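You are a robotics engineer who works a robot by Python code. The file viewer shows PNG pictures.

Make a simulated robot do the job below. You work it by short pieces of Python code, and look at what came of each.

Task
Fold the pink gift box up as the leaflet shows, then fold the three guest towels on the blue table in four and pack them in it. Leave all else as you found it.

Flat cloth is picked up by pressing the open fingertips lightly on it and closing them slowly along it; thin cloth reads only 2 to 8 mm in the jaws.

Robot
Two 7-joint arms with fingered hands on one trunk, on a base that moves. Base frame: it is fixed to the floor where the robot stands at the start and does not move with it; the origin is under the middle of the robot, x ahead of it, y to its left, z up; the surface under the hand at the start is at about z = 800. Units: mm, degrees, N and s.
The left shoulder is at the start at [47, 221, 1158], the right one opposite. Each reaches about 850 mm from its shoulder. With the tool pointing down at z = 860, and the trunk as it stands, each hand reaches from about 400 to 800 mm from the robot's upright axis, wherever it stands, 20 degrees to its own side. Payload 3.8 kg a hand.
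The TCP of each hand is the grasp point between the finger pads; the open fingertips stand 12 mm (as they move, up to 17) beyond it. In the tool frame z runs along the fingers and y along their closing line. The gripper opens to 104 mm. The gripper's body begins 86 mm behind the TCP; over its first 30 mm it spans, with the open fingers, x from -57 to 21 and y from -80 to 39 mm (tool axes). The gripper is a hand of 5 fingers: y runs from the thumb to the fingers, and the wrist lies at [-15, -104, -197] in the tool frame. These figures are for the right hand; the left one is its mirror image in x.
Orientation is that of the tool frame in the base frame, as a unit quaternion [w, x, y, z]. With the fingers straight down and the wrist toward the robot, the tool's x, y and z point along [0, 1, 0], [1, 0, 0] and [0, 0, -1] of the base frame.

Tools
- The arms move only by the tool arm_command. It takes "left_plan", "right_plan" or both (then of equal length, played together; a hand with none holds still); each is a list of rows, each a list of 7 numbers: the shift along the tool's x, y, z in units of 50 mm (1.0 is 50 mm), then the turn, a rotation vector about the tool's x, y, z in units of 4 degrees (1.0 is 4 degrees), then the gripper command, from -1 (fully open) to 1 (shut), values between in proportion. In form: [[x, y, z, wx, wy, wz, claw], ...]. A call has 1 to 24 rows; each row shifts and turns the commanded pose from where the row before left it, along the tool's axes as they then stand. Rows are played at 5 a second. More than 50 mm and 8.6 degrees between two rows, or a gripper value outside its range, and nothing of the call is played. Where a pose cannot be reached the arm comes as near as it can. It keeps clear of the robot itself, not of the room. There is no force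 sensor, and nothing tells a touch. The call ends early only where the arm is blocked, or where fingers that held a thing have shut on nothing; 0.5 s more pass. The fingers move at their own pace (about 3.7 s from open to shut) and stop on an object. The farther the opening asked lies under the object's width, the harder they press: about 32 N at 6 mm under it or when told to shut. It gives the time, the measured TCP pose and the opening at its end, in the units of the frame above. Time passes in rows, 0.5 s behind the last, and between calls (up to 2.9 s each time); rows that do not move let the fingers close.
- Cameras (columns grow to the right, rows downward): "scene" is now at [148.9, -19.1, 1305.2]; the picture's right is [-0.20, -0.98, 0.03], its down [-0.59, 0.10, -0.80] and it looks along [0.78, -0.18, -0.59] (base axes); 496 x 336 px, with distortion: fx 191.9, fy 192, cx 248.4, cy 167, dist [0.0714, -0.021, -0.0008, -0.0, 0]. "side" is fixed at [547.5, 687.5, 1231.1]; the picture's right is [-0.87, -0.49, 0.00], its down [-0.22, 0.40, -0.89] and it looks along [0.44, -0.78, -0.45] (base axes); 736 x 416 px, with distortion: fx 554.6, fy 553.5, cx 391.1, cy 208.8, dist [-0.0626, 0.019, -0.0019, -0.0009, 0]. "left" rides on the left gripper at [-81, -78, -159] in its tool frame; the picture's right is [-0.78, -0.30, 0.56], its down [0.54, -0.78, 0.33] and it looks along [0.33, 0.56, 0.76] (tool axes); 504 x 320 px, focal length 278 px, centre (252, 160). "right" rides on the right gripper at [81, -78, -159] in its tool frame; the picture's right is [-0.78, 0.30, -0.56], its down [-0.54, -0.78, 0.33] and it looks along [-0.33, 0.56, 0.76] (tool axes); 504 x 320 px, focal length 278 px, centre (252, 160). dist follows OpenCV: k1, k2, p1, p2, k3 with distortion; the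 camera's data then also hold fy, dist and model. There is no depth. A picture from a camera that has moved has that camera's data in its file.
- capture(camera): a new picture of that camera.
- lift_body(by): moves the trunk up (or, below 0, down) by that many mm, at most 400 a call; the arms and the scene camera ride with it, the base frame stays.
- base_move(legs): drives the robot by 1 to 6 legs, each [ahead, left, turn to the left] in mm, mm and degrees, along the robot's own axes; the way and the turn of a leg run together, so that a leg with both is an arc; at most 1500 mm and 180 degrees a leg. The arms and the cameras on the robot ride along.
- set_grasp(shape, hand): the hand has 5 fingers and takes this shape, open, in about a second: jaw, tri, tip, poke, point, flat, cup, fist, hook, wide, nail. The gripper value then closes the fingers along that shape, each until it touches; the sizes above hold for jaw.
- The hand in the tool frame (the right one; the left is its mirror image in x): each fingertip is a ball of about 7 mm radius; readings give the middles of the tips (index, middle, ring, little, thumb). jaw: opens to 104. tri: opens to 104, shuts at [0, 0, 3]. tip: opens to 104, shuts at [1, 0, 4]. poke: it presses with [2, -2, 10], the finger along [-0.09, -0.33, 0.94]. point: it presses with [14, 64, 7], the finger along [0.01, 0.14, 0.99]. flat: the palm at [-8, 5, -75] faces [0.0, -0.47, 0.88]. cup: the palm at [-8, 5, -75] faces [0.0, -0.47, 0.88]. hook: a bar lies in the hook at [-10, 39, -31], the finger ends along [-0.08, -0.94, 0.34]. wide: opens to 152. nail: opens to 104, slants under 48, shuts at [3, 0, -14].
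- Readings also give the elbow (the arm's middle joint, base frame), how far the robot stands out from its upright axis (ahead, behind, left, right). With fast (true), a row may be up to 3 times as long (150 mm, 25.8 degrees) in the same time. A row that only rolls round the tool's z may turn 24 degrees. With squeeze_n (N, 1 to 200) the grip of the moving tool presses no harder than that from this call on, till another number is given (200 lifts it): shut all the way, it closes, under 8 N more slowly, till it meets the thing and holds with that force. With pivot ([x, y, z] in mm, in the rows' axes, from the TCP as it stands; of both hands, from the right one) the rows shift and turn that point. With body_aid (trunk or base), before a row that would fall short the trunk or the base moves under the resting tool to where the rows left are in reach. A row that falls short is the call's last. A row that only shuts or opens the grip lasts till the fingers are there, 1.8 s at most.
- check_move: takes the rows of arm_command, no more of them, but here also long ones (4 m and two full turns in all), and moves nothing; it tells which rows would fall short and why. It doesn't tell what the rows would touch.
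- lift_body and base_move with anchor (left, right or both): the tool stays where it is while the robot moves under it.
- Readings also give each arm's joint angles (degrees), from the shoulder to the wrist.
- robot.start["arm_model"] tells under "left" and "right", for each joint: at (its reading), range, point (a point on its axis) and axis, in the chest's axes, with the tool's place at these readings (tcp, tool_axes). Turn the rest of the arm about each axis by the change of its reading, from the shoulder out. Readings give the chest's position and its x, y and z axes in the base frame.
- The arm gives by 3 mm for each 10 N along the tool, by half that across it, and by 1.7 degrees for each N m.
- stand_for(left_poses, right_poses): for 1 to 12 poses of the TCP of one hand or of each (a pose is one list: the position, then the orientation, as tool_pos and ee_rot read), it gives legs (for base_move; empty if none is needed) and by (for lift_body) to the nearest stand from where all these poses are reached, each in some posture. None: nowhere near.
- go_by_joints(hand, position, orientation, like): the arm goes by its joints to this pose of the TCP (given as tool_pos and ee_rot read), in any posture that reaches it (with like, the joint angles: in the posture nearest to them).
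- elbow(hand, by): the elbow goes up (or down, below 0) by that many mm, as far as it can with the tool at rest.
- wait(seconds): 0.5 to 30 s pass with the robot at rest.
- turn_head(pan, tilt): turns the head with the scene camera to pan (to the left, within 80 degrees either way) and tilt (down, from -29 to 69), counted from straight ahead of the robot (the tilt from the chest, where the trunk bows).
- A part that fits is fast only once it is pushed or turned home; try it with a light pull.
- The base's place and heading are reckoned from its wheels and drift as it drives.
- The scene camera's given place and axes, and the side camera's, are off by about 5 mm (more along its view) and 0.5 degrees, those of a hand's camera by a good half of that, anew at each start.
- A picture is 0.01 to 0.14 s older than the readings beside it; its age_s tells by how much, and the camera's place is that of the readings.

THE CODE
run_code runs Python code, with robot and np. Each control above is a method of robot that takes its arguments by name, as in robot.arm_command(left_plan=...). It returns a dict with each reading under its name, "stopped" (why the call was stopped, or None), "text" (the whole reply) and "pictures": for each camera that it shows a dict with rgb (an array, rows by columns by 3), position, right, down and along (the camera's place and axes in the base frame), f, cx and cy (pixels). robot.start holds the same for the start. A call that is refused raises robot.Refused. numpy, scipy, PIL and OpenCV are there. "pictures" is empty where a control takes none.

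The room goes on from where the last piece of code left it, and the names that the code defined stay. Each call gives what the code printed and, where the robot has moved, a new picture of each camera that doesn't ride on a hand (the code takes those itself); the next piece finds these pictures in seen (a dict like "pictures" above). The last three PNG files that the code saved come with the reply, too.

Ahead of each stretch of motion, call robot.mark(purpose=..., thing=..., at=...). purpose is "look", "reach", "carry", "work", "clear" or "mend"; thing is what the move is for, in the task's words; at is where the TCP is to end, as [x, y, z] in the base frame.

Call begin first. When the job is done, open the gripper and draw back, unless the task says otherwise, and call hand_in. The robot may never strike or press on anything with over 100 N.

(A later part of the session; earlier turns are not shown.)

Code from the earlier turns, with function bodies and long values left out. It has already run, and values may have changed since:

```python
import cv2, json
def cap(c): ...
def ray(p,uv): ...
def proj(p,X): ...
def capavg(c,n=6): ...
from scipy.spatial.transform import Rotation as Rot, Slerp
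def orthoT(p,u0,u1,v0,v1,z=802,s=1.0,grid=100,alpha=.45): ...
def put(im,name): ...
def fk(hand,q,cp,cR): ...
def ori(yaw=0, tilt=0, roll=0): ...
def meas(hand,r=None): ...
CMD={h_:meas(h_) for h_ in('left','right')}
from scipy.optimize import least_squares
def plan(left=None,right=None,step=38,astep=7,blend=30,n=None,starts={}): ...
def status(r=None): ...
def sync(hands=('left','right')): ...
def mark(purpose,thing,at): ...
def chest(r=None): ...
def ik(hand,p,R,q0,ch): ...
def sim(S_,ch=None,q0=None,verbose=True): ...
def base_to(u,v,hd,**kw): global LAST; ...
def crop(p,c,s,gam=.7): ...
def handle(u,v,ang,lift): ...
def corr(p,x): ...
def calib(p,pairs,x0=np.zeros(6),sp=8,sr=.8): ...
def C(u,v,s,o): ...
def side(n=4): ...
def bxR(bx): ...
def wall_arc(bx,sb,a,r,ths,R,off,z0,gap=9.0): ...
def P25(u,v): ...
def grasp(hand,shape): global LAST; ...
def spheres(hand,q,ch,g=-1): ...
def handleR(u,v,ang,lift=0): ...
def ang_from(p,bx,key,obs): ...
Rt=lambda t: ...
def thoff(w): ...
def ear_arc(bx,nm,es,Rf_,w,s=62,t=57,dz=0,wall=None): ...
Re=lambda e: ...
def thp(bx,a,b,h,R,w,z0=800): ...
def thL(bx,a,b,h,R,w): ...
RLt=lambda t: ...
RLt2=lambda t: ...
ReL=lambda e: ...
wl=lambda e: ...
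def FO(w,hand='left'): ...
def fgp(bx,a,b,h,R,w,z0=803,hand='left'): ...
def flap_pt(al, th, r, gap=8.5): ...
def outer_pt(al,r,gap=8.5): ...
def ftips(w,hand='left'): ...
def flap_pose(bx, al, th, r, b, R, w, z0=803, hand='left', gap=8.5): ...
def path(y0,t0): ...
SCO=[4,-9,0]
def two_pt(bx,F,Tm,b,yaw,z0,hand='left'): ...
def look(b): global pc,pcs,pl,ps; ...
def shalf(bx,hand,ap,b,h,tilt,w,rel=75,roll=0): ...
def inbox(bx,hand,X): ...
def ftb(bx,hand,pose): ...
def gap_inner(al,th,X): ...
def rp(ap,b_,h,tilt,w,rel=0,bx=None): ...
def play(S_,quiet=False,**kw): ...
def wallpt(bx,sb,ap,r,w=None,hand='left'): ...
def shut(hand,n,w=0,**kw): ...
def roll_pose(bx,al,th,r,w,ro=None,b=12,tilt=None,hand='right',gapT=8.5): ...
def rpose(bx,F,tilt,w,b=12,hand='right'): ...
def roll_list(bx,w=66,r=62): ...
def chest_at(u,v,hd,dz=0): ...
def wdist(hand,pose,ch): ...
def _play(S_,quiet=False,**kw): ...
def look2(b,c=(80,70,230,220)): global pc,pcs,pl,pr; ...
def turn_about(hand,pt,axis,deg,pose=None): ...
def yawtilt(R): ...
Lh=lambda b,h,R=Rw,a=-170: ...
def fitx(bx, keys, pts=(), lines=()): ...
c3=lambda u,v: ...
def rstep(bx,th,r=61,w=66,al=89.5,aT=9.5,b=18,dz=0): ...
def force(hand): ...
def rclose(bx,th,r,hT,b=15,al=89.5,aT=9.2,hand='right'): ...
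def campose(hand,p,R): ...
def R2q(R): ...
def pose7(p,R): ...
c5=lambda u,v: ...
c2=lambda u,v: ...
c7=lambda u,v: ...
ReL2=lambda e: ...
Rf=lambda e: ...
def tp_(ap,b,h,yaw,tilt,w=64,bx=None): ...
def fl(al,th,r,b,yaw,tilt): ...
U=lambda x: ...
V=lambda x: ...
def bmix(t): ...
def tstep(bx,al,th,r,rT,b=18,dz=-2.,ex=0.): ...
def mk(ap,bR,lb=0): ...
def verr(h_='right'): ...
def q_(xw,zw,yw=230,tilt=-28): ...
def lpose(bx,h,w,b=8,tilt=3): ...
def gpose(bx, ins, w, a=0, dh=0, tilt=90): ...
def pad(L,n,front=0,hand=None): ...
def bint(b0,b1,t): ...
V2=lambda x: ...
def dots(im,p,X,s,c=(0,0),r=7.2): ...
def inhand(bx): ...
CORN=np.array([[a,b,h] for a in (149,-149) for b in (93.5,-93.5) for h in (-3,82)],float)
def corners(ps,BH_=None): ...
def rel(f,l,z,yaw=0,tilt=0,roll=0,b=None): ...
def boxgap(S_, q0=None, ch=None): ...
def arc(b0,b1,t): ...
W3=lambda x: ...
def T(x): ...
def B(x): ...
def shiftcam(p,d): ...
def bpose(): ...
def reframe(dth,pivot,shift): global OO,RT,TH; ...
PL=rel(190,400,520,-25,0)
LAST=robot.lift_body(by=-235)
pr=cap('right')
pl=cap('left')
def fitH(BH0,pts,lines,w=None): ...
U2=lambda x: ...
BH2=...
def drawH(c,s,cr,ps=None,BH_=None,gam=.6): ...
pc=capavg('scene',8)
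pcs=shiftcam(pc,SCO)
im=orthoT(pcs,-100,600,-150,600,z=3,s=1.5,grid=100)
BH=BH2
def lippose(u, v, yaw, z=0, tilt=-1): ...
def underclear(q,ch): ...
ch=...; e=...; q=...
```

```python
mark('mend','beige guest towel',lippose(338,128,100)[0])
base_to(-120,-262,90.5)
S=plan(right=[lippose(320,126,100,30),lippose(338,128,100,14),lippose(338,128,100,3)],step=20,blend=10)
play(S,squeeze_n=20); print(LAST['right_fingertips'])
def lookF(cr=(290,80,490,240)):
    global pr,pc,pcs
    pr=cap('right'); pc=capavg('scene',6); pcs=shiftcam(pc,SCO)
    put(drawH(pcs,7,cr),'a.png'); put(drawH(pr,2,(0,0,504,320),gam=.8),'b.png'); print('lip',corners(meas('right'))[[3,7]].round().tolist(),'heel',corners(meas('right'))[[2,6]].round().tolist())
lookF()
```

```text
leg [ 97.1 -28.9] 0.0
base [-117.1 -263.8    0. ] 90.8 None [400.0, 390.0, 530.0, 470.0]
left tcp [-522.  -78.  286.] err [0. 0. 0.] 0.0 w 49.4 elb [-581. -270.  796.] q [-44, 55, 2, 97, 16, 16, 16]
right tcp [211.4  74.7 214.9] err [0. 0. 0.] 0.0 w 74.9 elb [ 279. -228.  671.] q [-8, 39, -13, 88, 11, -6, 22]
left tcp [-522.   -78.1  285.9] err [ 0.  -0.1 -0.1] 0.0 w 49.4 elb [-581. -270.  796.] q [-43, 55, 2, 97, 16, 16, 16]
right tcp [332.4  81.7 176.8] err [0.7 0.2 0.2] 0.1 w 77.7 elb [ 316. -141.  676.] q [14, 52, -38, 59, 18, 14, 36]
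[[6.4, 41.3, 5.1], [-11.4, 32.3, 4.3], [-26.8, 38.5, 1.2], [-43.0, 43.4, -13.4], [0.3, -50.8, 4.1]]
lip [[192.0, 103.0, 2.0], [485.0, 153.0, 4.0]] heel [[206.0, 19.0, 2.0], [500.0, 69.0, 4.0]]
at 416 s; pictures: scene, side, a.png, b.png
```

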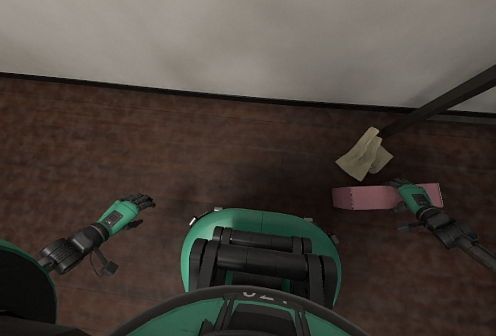

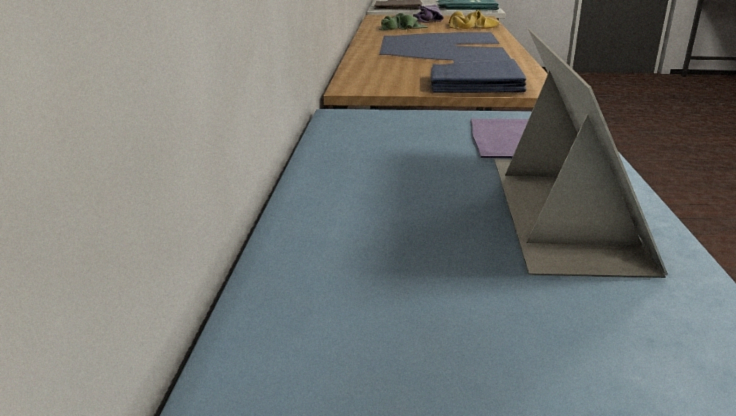

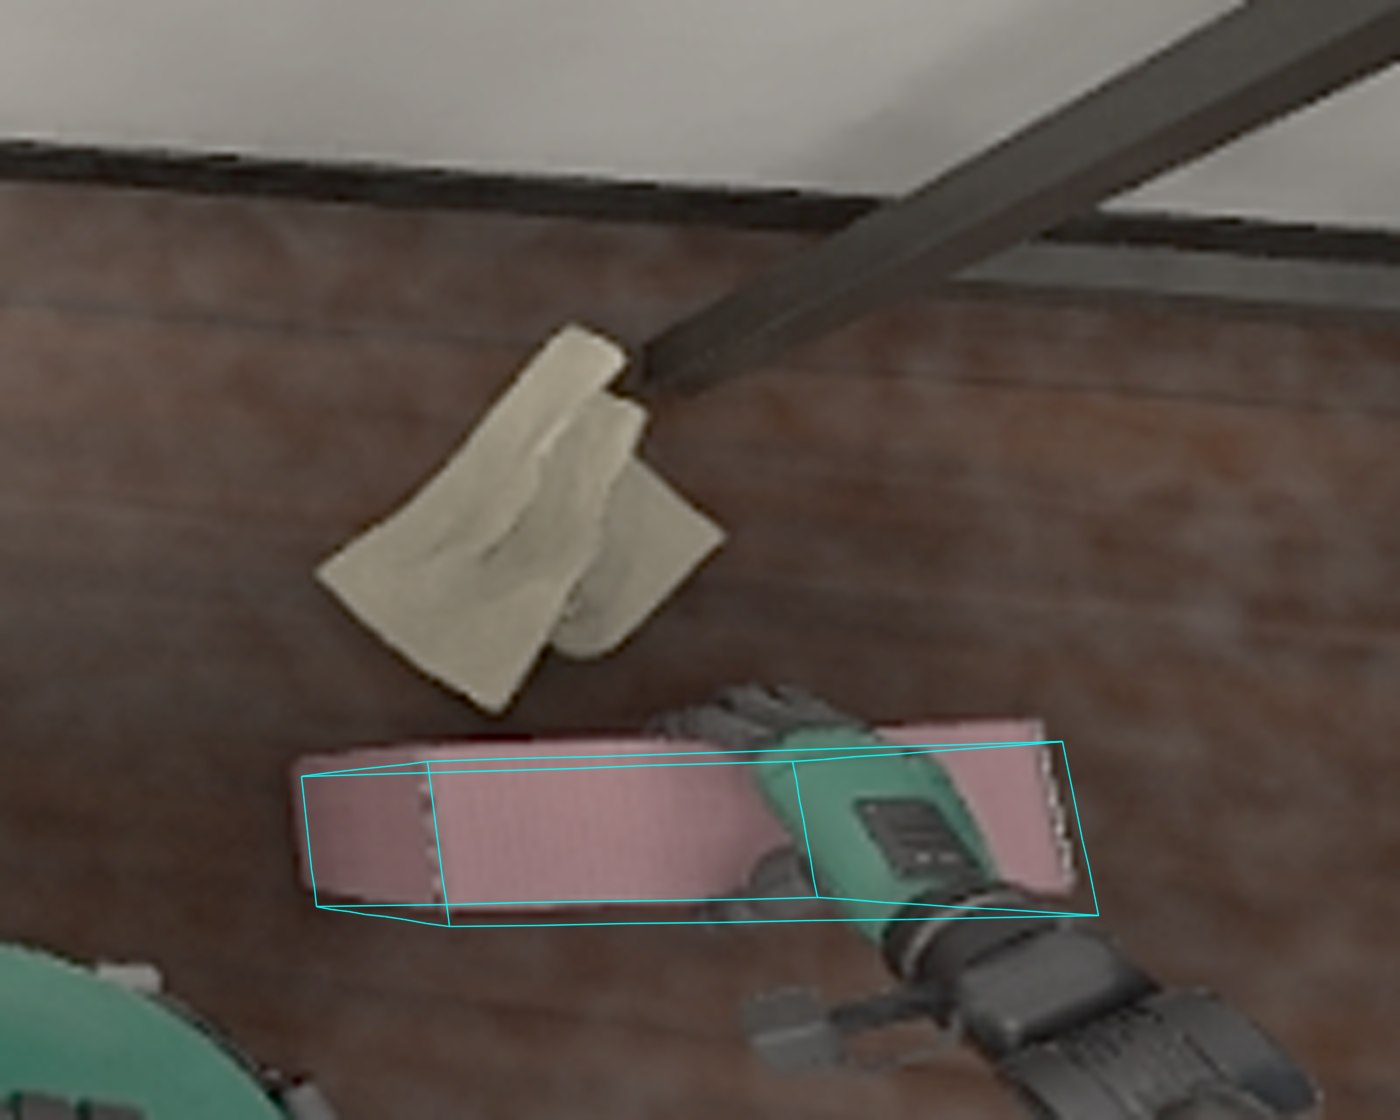

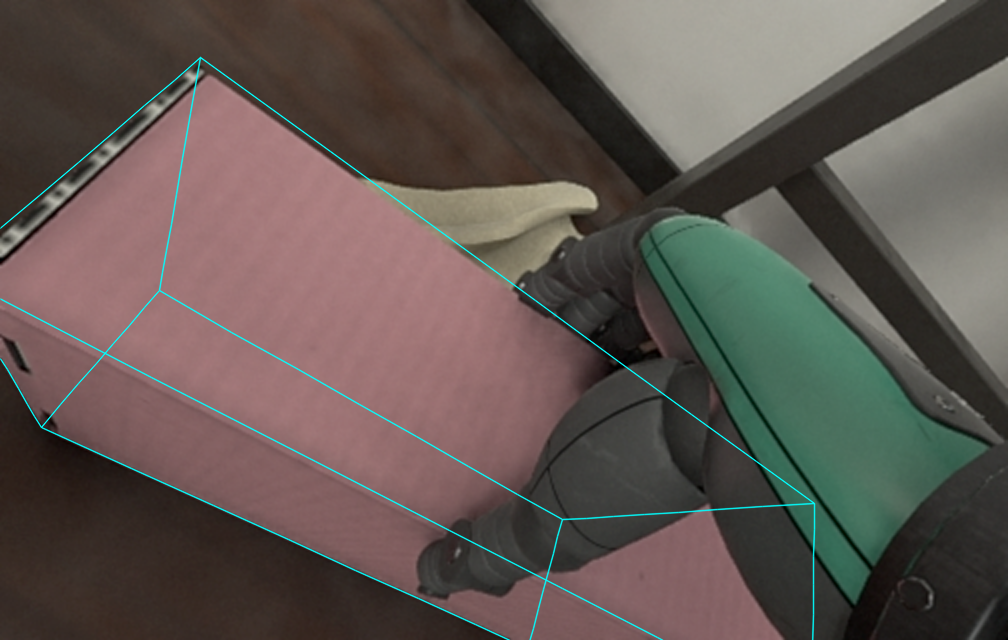

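```python
W=[lippose(324,150,100,1),lippose(318,270,100,0.5)]
S=plan(right=W,step=16,blend=10)
q=np.array(LAST['right_joint angles'],float); ch=chest()
for ps in S['right'][::3]+S['right'][-1:]: q,e=ik('right',ps[0],ps[1],q,ch); print(round(e,1),q.round(),underclear(q,ch))
mark('mend','beige guest towel',W[-1][0])
play(S,squeeze_n=20); print(LAST['right_fingertips'])
lookF((290,60,490,220))
```

```text
0.1 [ 15.  51. -39.  59.  17.  13.  36.] [(36, 'upper'), (17, 'upper'), (233, 'fing'), (361, 'fing')]
0.1 [ 24.  50. -46.  57.  16.  11.  40.] [(42, 'upper'), (25, 'upper'), (193, 'fing'), (319, 'fing')]
0.2 [ 35.  49. -57.  51.  14.  11.  47.] [(49, 'upper'), (33, 'upper'), (150, 'fing'), (275, 'fing')]
0.3 [ 46.  46. -68.  42.  13.  12.  55.] [(61, 'upper'), (49, 'upper'), (111, 'fing'), (233, 'fing')]
0.0 [ 48.  45. -70.  40.  12.  13.  56.] [(64, 'upper'), (53, 'upper'), (105, 'fing'), (227, 'fing')]
left tcp [-522.   -78.2  285.6] err [ 0.  -0.2 -0.4] 0.0 w 49.4 elb [-581. -270.  796.] q [-43, 55, 2, 97, 16, 16, 16]
right tcp [312.3 223.7 175.3] err [0.6 0.2 1.2] 0.3 w 74.8 elb [286. -29. 659.] q [48, 46, -71, 42, 12, 12, 57]
[[6.6, 40.2, 4.9], [-10.9, 32.0, 5.1], [-26.8, 38.5, 1.2], [-43.4, 44.1, -13.2], [-0.3, -50.0, 3.3]]
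lip [[172.0, 245.0, 1.0], [466.0, 294.0, 2.0]] heel [[186.0, 161.0, 1.0], [480.0, 210.0, 2.0]]
at 418 s; pictures: scene, side, a.png, b.png
```

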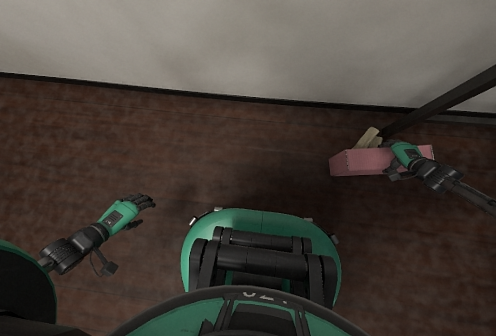

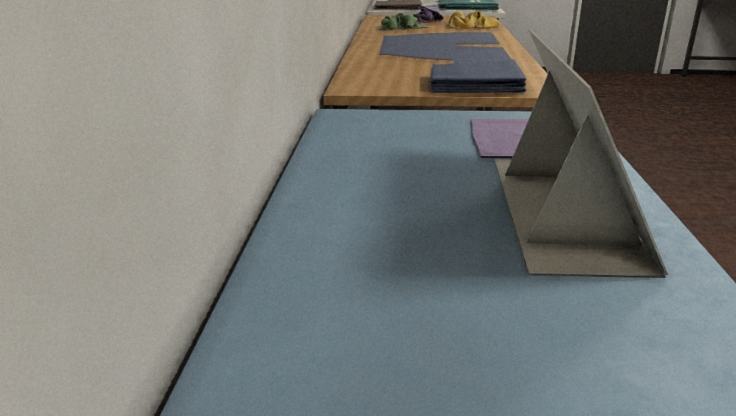

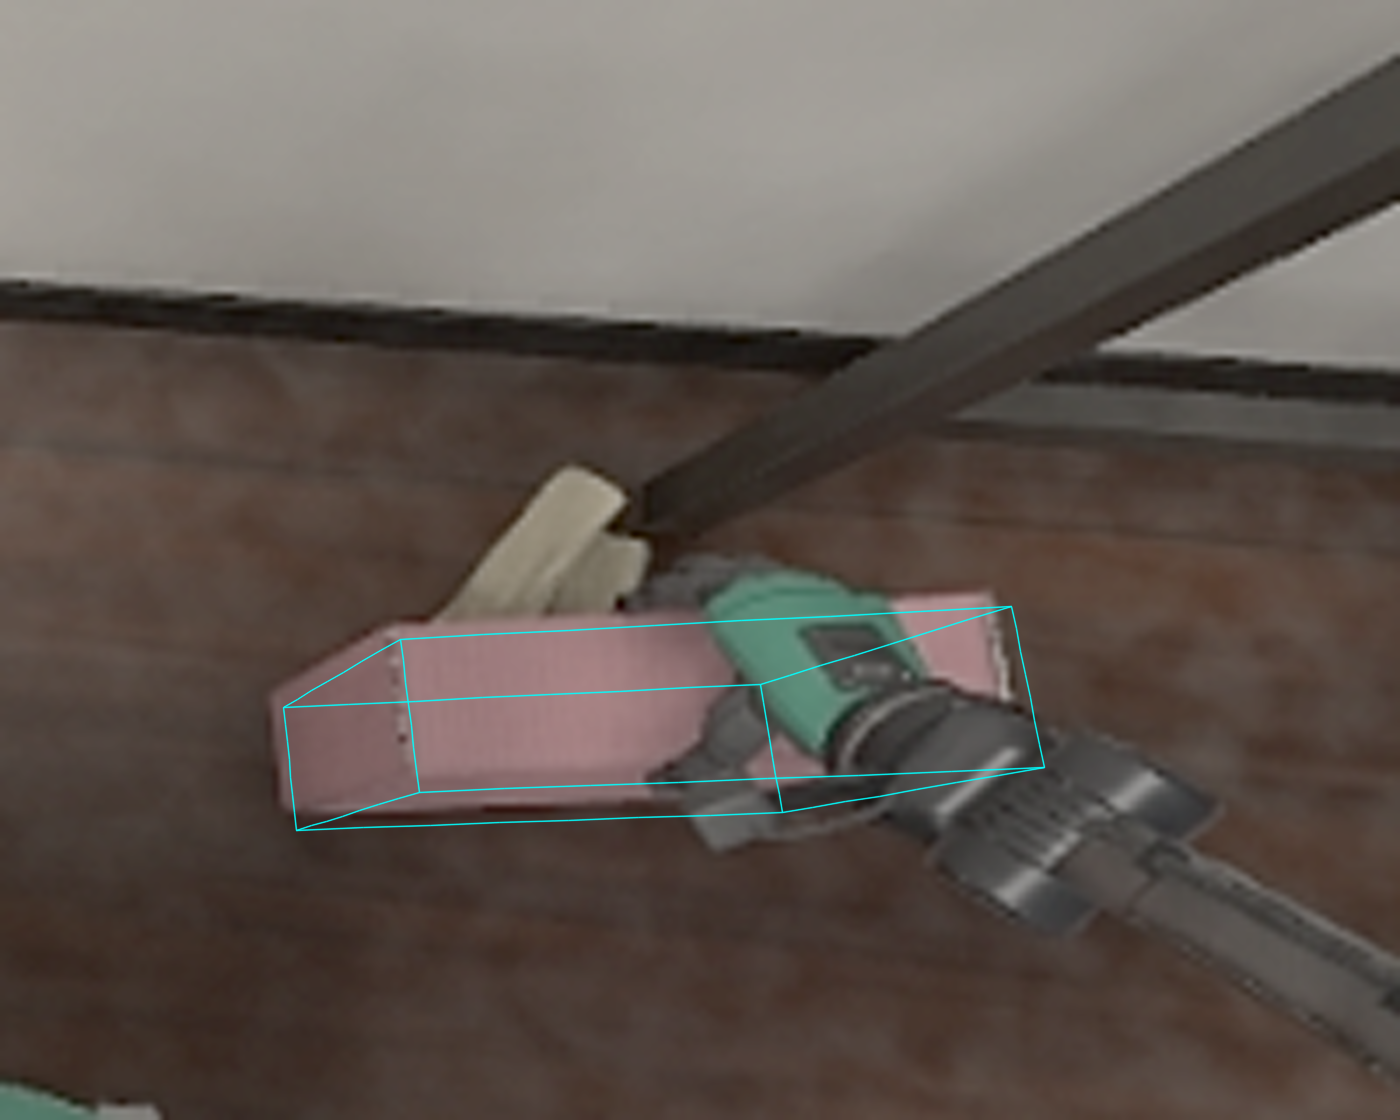

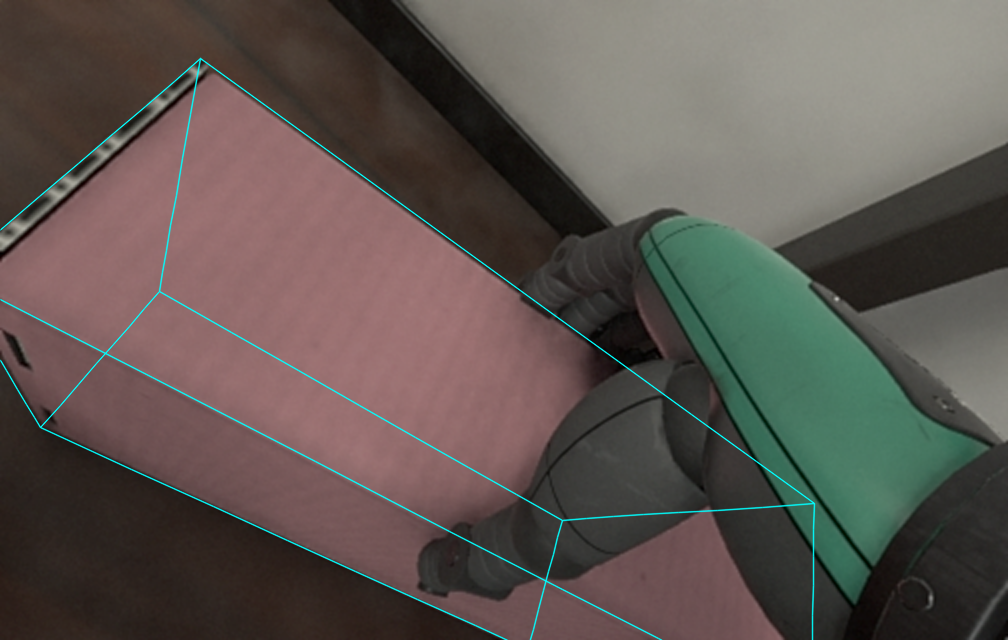

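```python
def base_by(du,dv,dh=0,**kw):
    old={h_:(CMD[h_][0]-meas(h_)[0]) for h_ in CMD}
    b=bpose(); base_to(b[0]+du,b[1]+dv,b[2]+dh,**kw)
mark('mend','beige guest towel',lippose(200,335,102,0.5)[0])
base_by(0,45)
c=corners(meas('right')); print(c[[3,7]].round())
l=c[[3,7]].mean(0)
W=[lippose(l[0]-50,l[1]+8,102,l[2]-.5),lippose(200,338,103,l[2]-.5)]
S=plan(right=W,step=16,blend=20)
play(S,squeeze_n=20); print(LAST['right_fingertips'])
lookF((270,60,470,220))
```

```text
leg [45.  -0.6] 0.0
base [-122.  -217.7    0. ] 90.8 None [550.0, 390.0, 530.0, 520.0]
left tcp [-521.4  -34.1  285.7] err [0. 0. 0.] 0.0 w 49.4 elb [-581. -226.  796.] q [-43, 55, 2, 97, 16, 16, 16]
right tcp [312.1 267.9 174.7] err [0. 0. 0.] 0.0 w 74.5 elb [286.  13. 657.] q [48, 45, -70, 41, 12, 12, 56]
[[171. 290.   0.]
 [465. 340.   2.]]
left tcp [-521.4  -34.   285.6] err [ 0.   0.1 -0.1] 0.0 w 49.4 elb [-581. -226.  796.] q [-43, 55, 2, 97, 16, 16, 16]
right tcp [196.4 291.3 174.2] err [ 0.2  0.  -0.1] 0.4 w 74.8 elb [268.   5. 640.] q [44, 40, -60, 56, 9, -4, 48]
[[5.9, 40.2, 3.7], [-10.6, 32.3, 5.7], [-27.9, 38.8, 1.5], [-43.4, 44.1, -13.2], [0.1, -50.6, 3.8]]
lip [[56.0, 306.0, -1.0], [347.0, 370.0, 2.0]] heel [[74.0, 223.0, -1.0], [365.0, 287.0, 2.0]]
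at 422 s; pictures: scene, side, a.png, b.png
```

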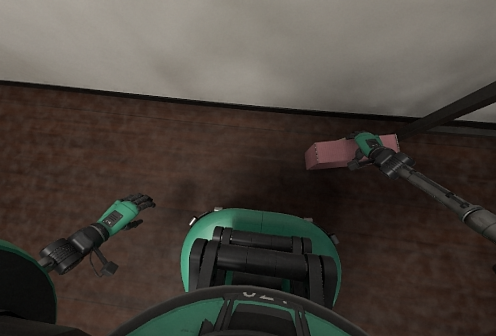

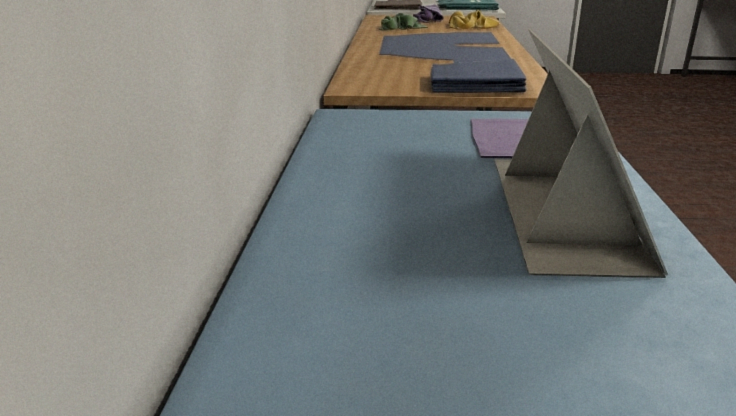

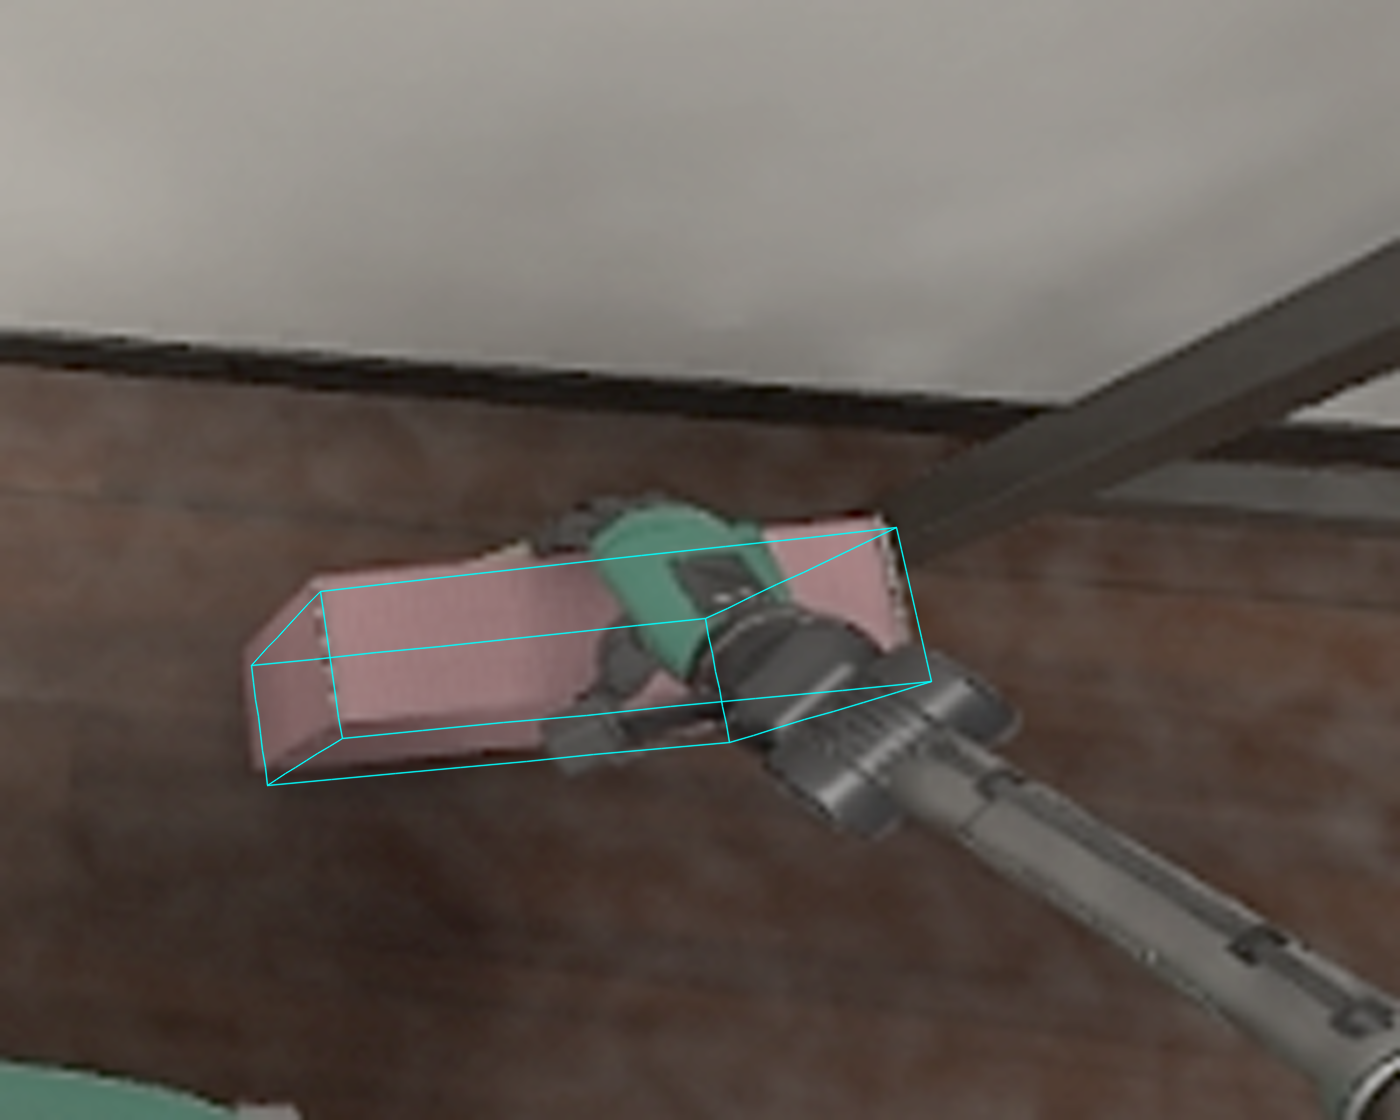

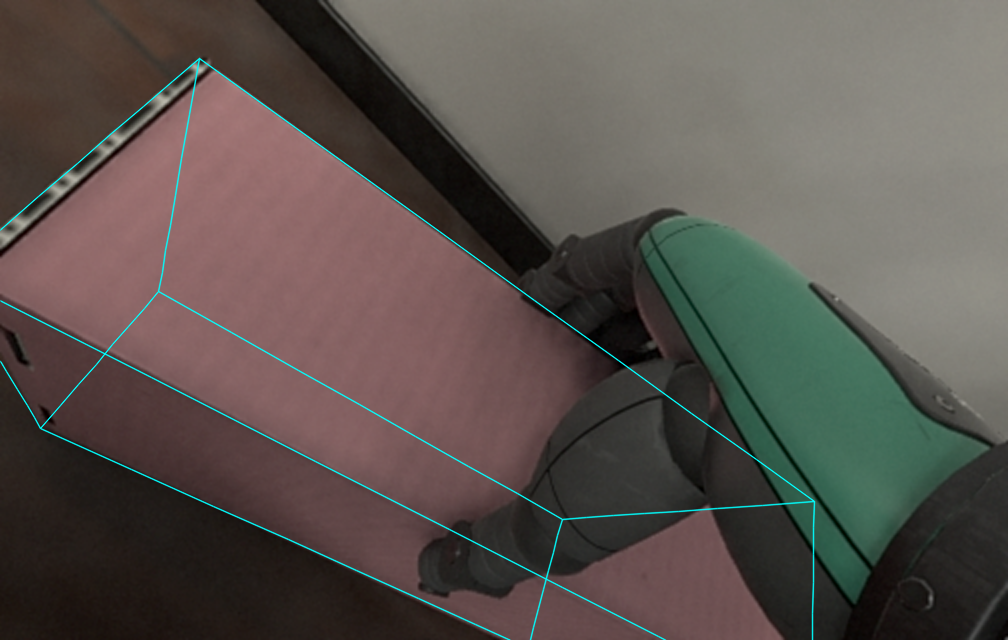

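```python
import inspect
status()
lookF()
pl=cap('left'); put(np.vstack([crop(pc,(0,0,496,336),2,.7)]),'c.png')
```

```text
left tcp [-521.4  -34.   285.6] err [ 0.   0.1 -0.1] 0.0 w 49.4 elb [-581. -226.  796.] q [-43, 55, 2, 97, 16, 16, 16]
right tcp [196.4 291.3 174.2] err [ 0.2  0.  -0.1] 0.4 w 74.8 elb [268.   5. 640.] q [44, 40, -60, 56, 9, -4, 48]
lip [[56.0, 306.0, -1.0], [347.0, 370.0, 2.0]] heel [[74.0, 223.0, -1.0], [365.0, 287.0, 2.0]]
at 422 s; pictures: a.png, b.png, c.png
```

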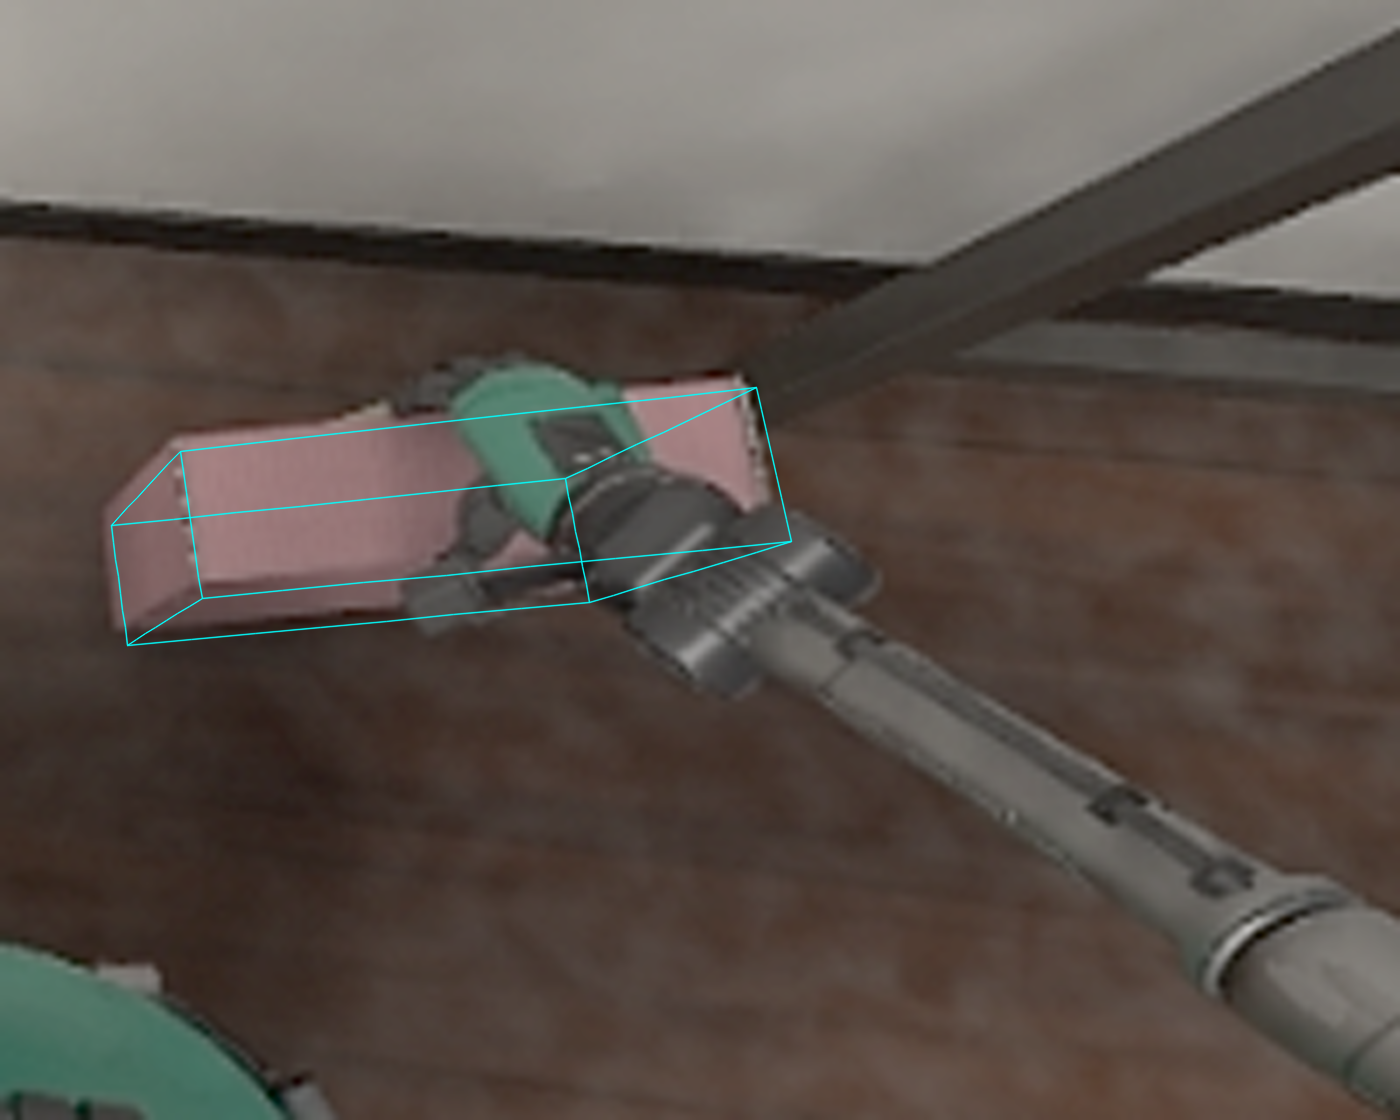

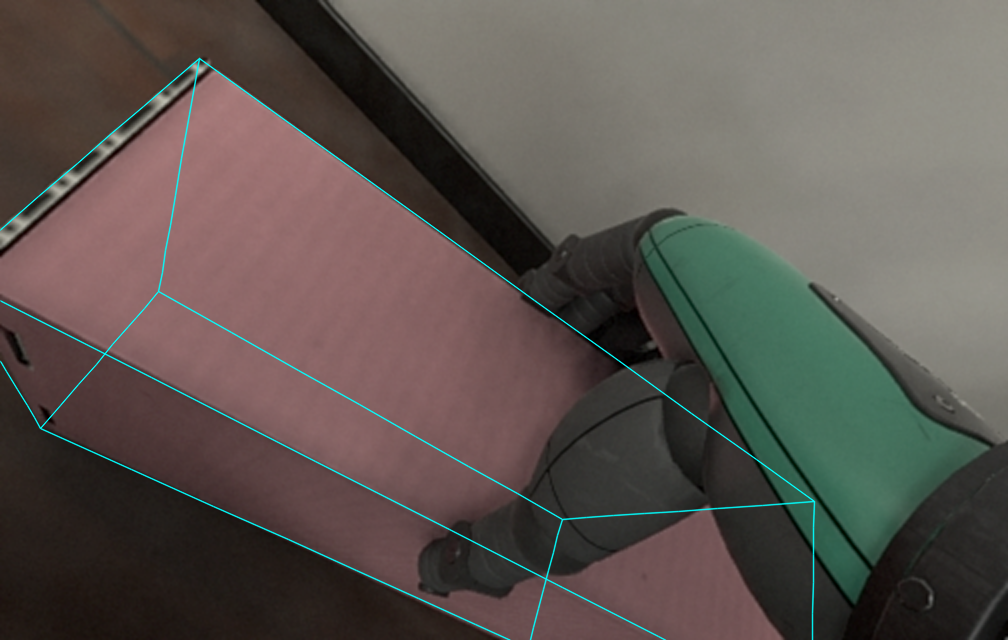

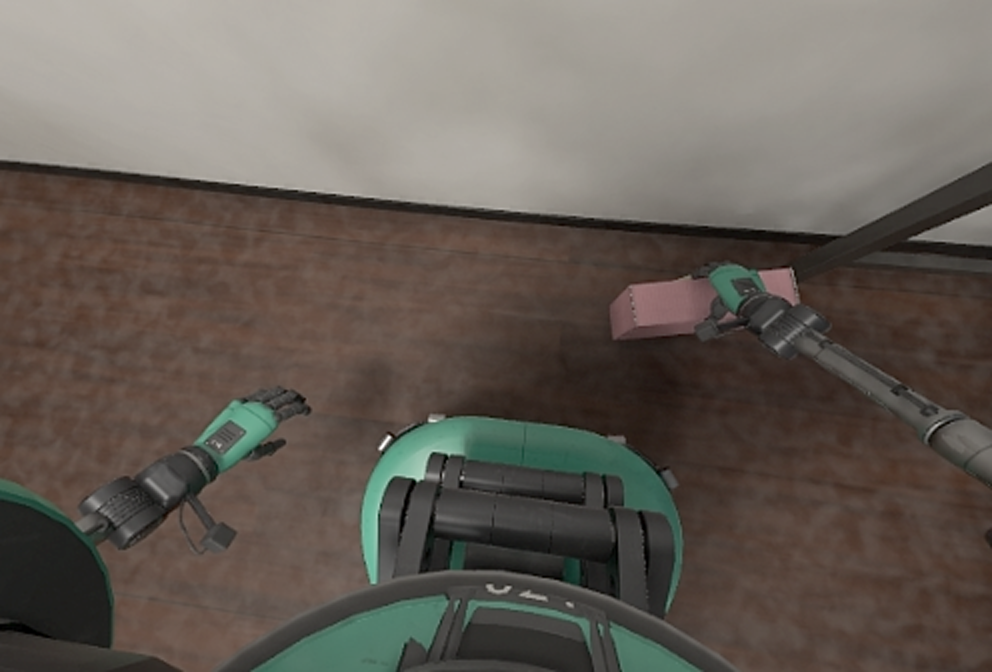

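```python
P1=lippose(198,368,90,0.5)
S=plan(right=[P1],step=20,astep=4)
q=sim(S)
print(underclear(q['right'],chest()))
ch2=chest_at(-122,-118,90.8)
for v in (468,490):
    ps=lippose(198,v,90,0); q2,e=ik('right',ps[0],ps[1],q['right'],ch2); print(v,q2.round(),round(e,1),underclear(q2,ch2))
for z,t in ((60,20),(120,45),(160,70),(200,88)):
    ps=lippose(198,485,90,z,t); q2,e=ik('right',ps[0],ps[1],q2,ch2); print(z,t,ps[0].round(),q2.round(),round(e,1),underclear(q2,ch2),corners(ps)[[2,3,0,1]].round().tolist())
```

```text
5 rows {'right ik': (0, 4, ''), 'right stand': (307, 0, 'upper'), 'right table': (22, 0, 'upper'), 'right wall': (107, 4, 'fing'), 'arms': (332, 0, 'upper/upper')}
   right [ 42.  32. -47.  52.   4. -13.  51.] elbow [233.   6. 619.]
[(114, 'upper'), (115, 'upper'), (151, 'knuck'), (134, 'fing')]
468 [ 42.  32. -47.  52.   4. -13.  51.] 0.0 [(115, 'upper'), (116, 'upper'), (147, 'knuck'), (34, 'fing')]
490 [ 47.  30. -51.  46.   9. -11.  49.] 0.1 [(120, 'upper'), (123, 'upper'), (147, 'j6'), (12, 'fing')]
60 20 [184. 381. 206.] [ 15.  10.   4.  65. -39.  10.  47.] 0.2 [(168, 'upper'), (191, 'upper'), (147, 'knuck'), (89, 'fing')] [[48.0, 407.0, 29.0], [49.0, 486.0, 60.0], [47.0, 339.0, 203.0], [48.0, 419.0, 234.0]]
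120 45 [184. 329. 208.] [ 22.   1.  30.  35. -34.  61.  19.] 0.1 [(183, 'upper'), (216, 'upper'), (158, 'fing'), (147, 'fing')] [[48.0, 427.0, 59.0], [49.0, 486.0, 120.0], [47.0, 293.0, 188.0], [48.0, 351.0, 250.0]]
160 70 [184. 306. 174.] [ 33.   7.  33.   5. -28.  88.   8.] 78.5 [(170, 'upper'), (196, 'upper'), (172, 'fing'), (180, 'fing')] [[48.0, 459.0, 80.0], [49.0, 486.0, 161.0], [47.0, 282.0, 141.0], [48.0, 309.0, 221.0]]
200 88 [184. 311. 158.] [ 33.   6.  34.   5. -26.  97.   8.] 137.6 [(172, 'upper'), (198, 'upper'), (174, 'fing'), (185, 'fing')] [[48.0, 485.0, 116.0], [49.0, 486.0, 201.0], [47.0, 298.0, 119.0], [48.0, 299.0, 204.0]]
at 422 s; pictures: none, as the robot has not moved
```

```python
mark('mend','beige towel on the floor: scoop it into the box',lippose(198,468,90,0.5)[0])
play(S,squeeze_n=20)
base_by(0,100,0)
lookF((270,90,490,250))
```

```text
left tcp [-521.4  -34.1  285.7] err [0. 0. 0.] 0.0 w 49.4 elb [-581. -226.  796.] q [-43, 55, 2, 97, 16, 16, 16]
right tcp [184.1 323.1 174.2] err [ 0.4 -0.3  0.1] 0.3 w 74.8 elb [235.   6. 620.] q [42, 32, -47, 53, 4, -13, 51]
leg [100.   -1.4] 0.0
base [-121.  -119.3    0. ] 90.9 None [610.0, 390.0, 530.0, 430.0]
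left tcp [-521.7   67.2  285.6] err [0. 0. 0.] 0.0 w 49.4 elb [-580. -124.  796.] q [-44, 55, 2, 97, 16, 16, 16]
right tcp [182.7 426.6 173.8] err [0. 0. 0.] 0.0 w 75.5 elb [233. 108. 618.] q [41, 32, -46, 53, 3, -13, 51]
lip [[48.0, 473.0, -0.0], [346.0, 471.0, 1.0]] heel [[47.0, 388.0, -1.0], [345.0, 386.0, 1.0]]
at 425 s; pictures: scene, side, a.png, b.png
```

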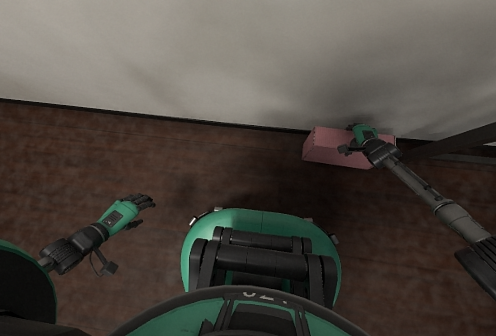

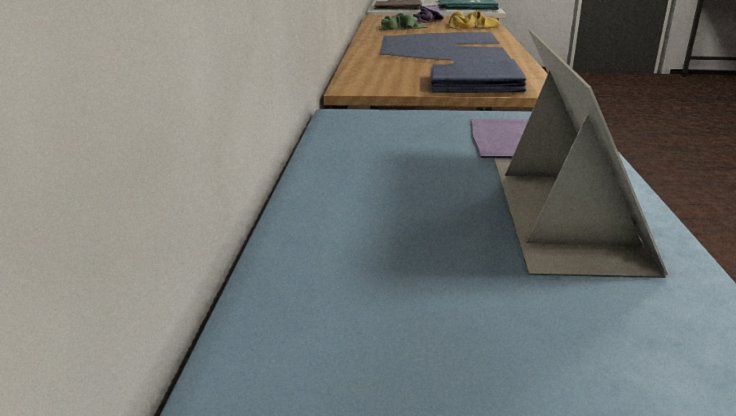

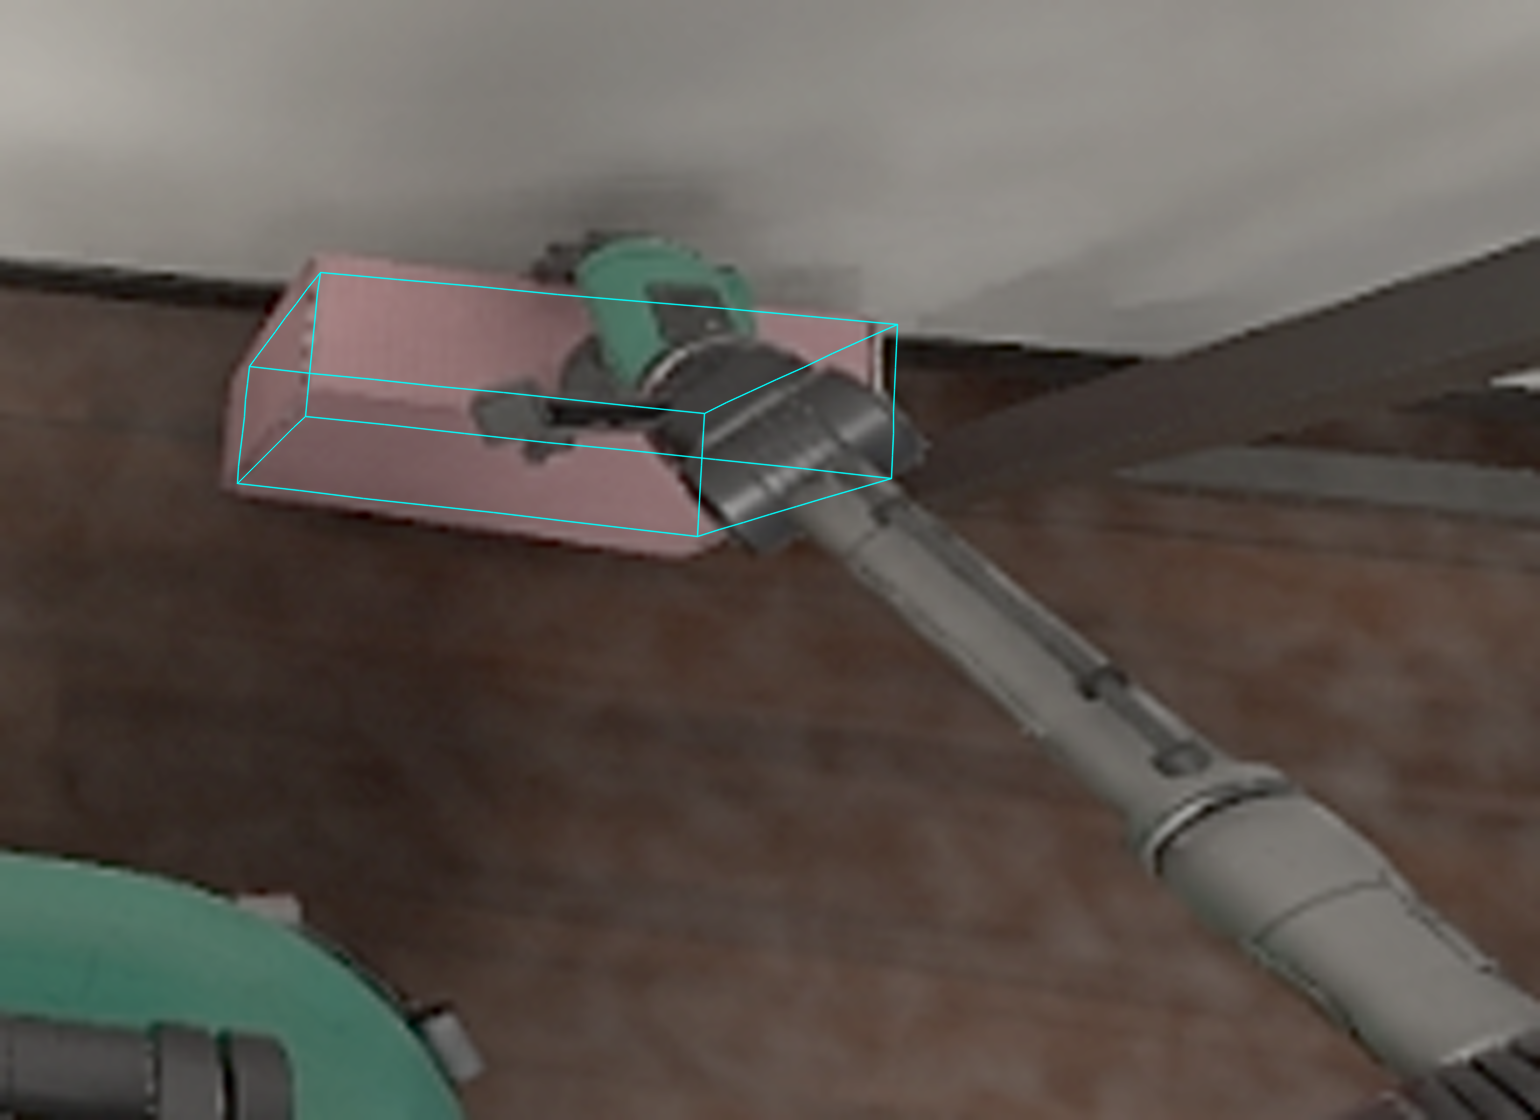

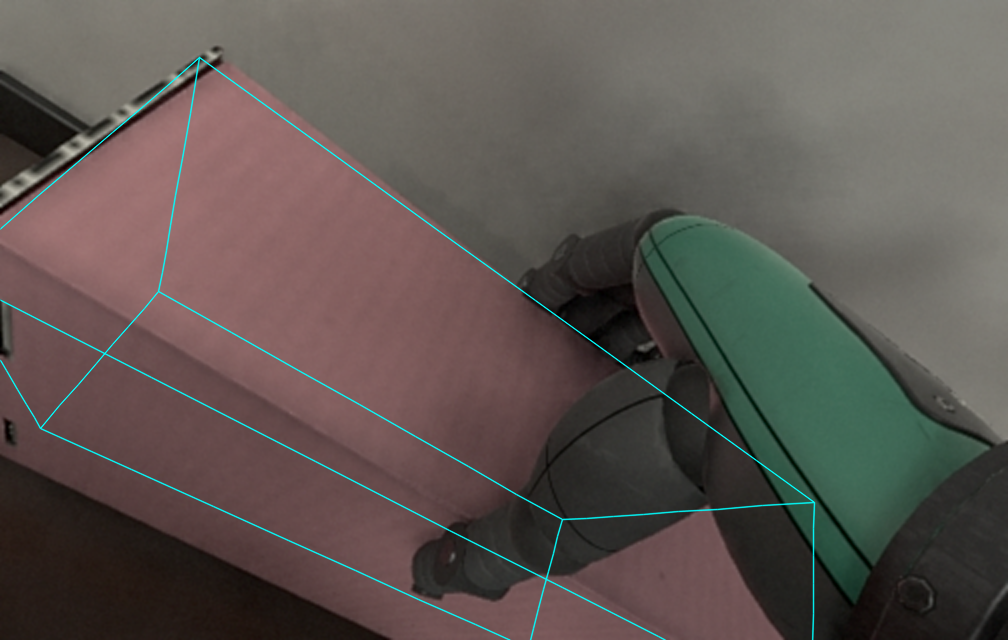

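```python
print(CORN, BH)
cr=(270,90,490,250)
def U7(x,y): return (np.array([x,y])+.5)/7-.5+cr[:2]
def UU(x,y): return (np.array([x,y])+.5)/2-.5
pts=[(pr,CORN[1],UU(218,46))]
lines=[(pr,CORN[0],CORN[4],[UU(10,235),UU(300,420),UU(600,590)]),(pr,CORN[2],CORN[6],[UU(5,458),UU(380,637)]),(pr,CORN[1],CORN[5],[UU(300,115),UU(500,275)]),(pr,CORN[0],CORN[1],[UU(5,190)])]
BHn=fitH(BH,pts,lines)
print(corners(meas('right'),BHn).round())
put(drawH(pcs,7,cr,BH_=BHn),'a.png'); put(drawH(pr,2,(0,0,504,320),BH_=BHn,gam=.8),'b.png')
print(LAST['right_fingertips'], LAST['right_width'])
# skirting
def darkline(c,cols,r0,r1):
    g=c['rgb'].astype(float).mean(2); out=[]
    for x in cols:
        out.append((x,g[r0:r1,x].round().astype(int).tolist()))
    return out
put(crop(pc,(0,60,496,220),3,.5),'c.png')
```

```text
[[ 149.    93.5   -3. ]
 [ 149.    93.5   82. ]
 [ 149.   -93.5   -3. ]
 [ 149.   -93.5   82. ]
 [-149.    93.5   -3. ]
 [-149.    93.5   82. ]
 [-149.   -93.5   -3. ]
 [-149.   -93.5   82. ]] (array([-13.13294853, -36.21118462,  80.99607205]), array([[ 0.99996   ,  0.00611056, -0.00653216],
       [ 0.006656  , -0.02047025,  0.99976831],
       [ 0.00597543, -0.99977179, -0.0205101 ]]))
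[ 6.2 -9.  -4.9  8.3  2.7  1.7] res [ 0.1  0.7 -0.9  3.1 -0.6 -0.2  0.8  0.5 -0.2  0.5]
[[ 45. 396. 197.]
 [ 47. 480. 185.]
 [ 37. 370.  12.]
 [ 39. 454.   0.]
 [342. 385. 186.]
 [345. 469. 174.]
 [334. 359.   0.]
 [337. 443. -11.]]
[[6.9, 41.1, 4.0], [-11.9, 32.1, 3.5], [-28.8, 38.2, 1.2], [-43.4, 42.3, -12.7], [1.4, -51.9, 3.1]] 75.5
at 425 s; pictures: a.png, b.png, c.png
```

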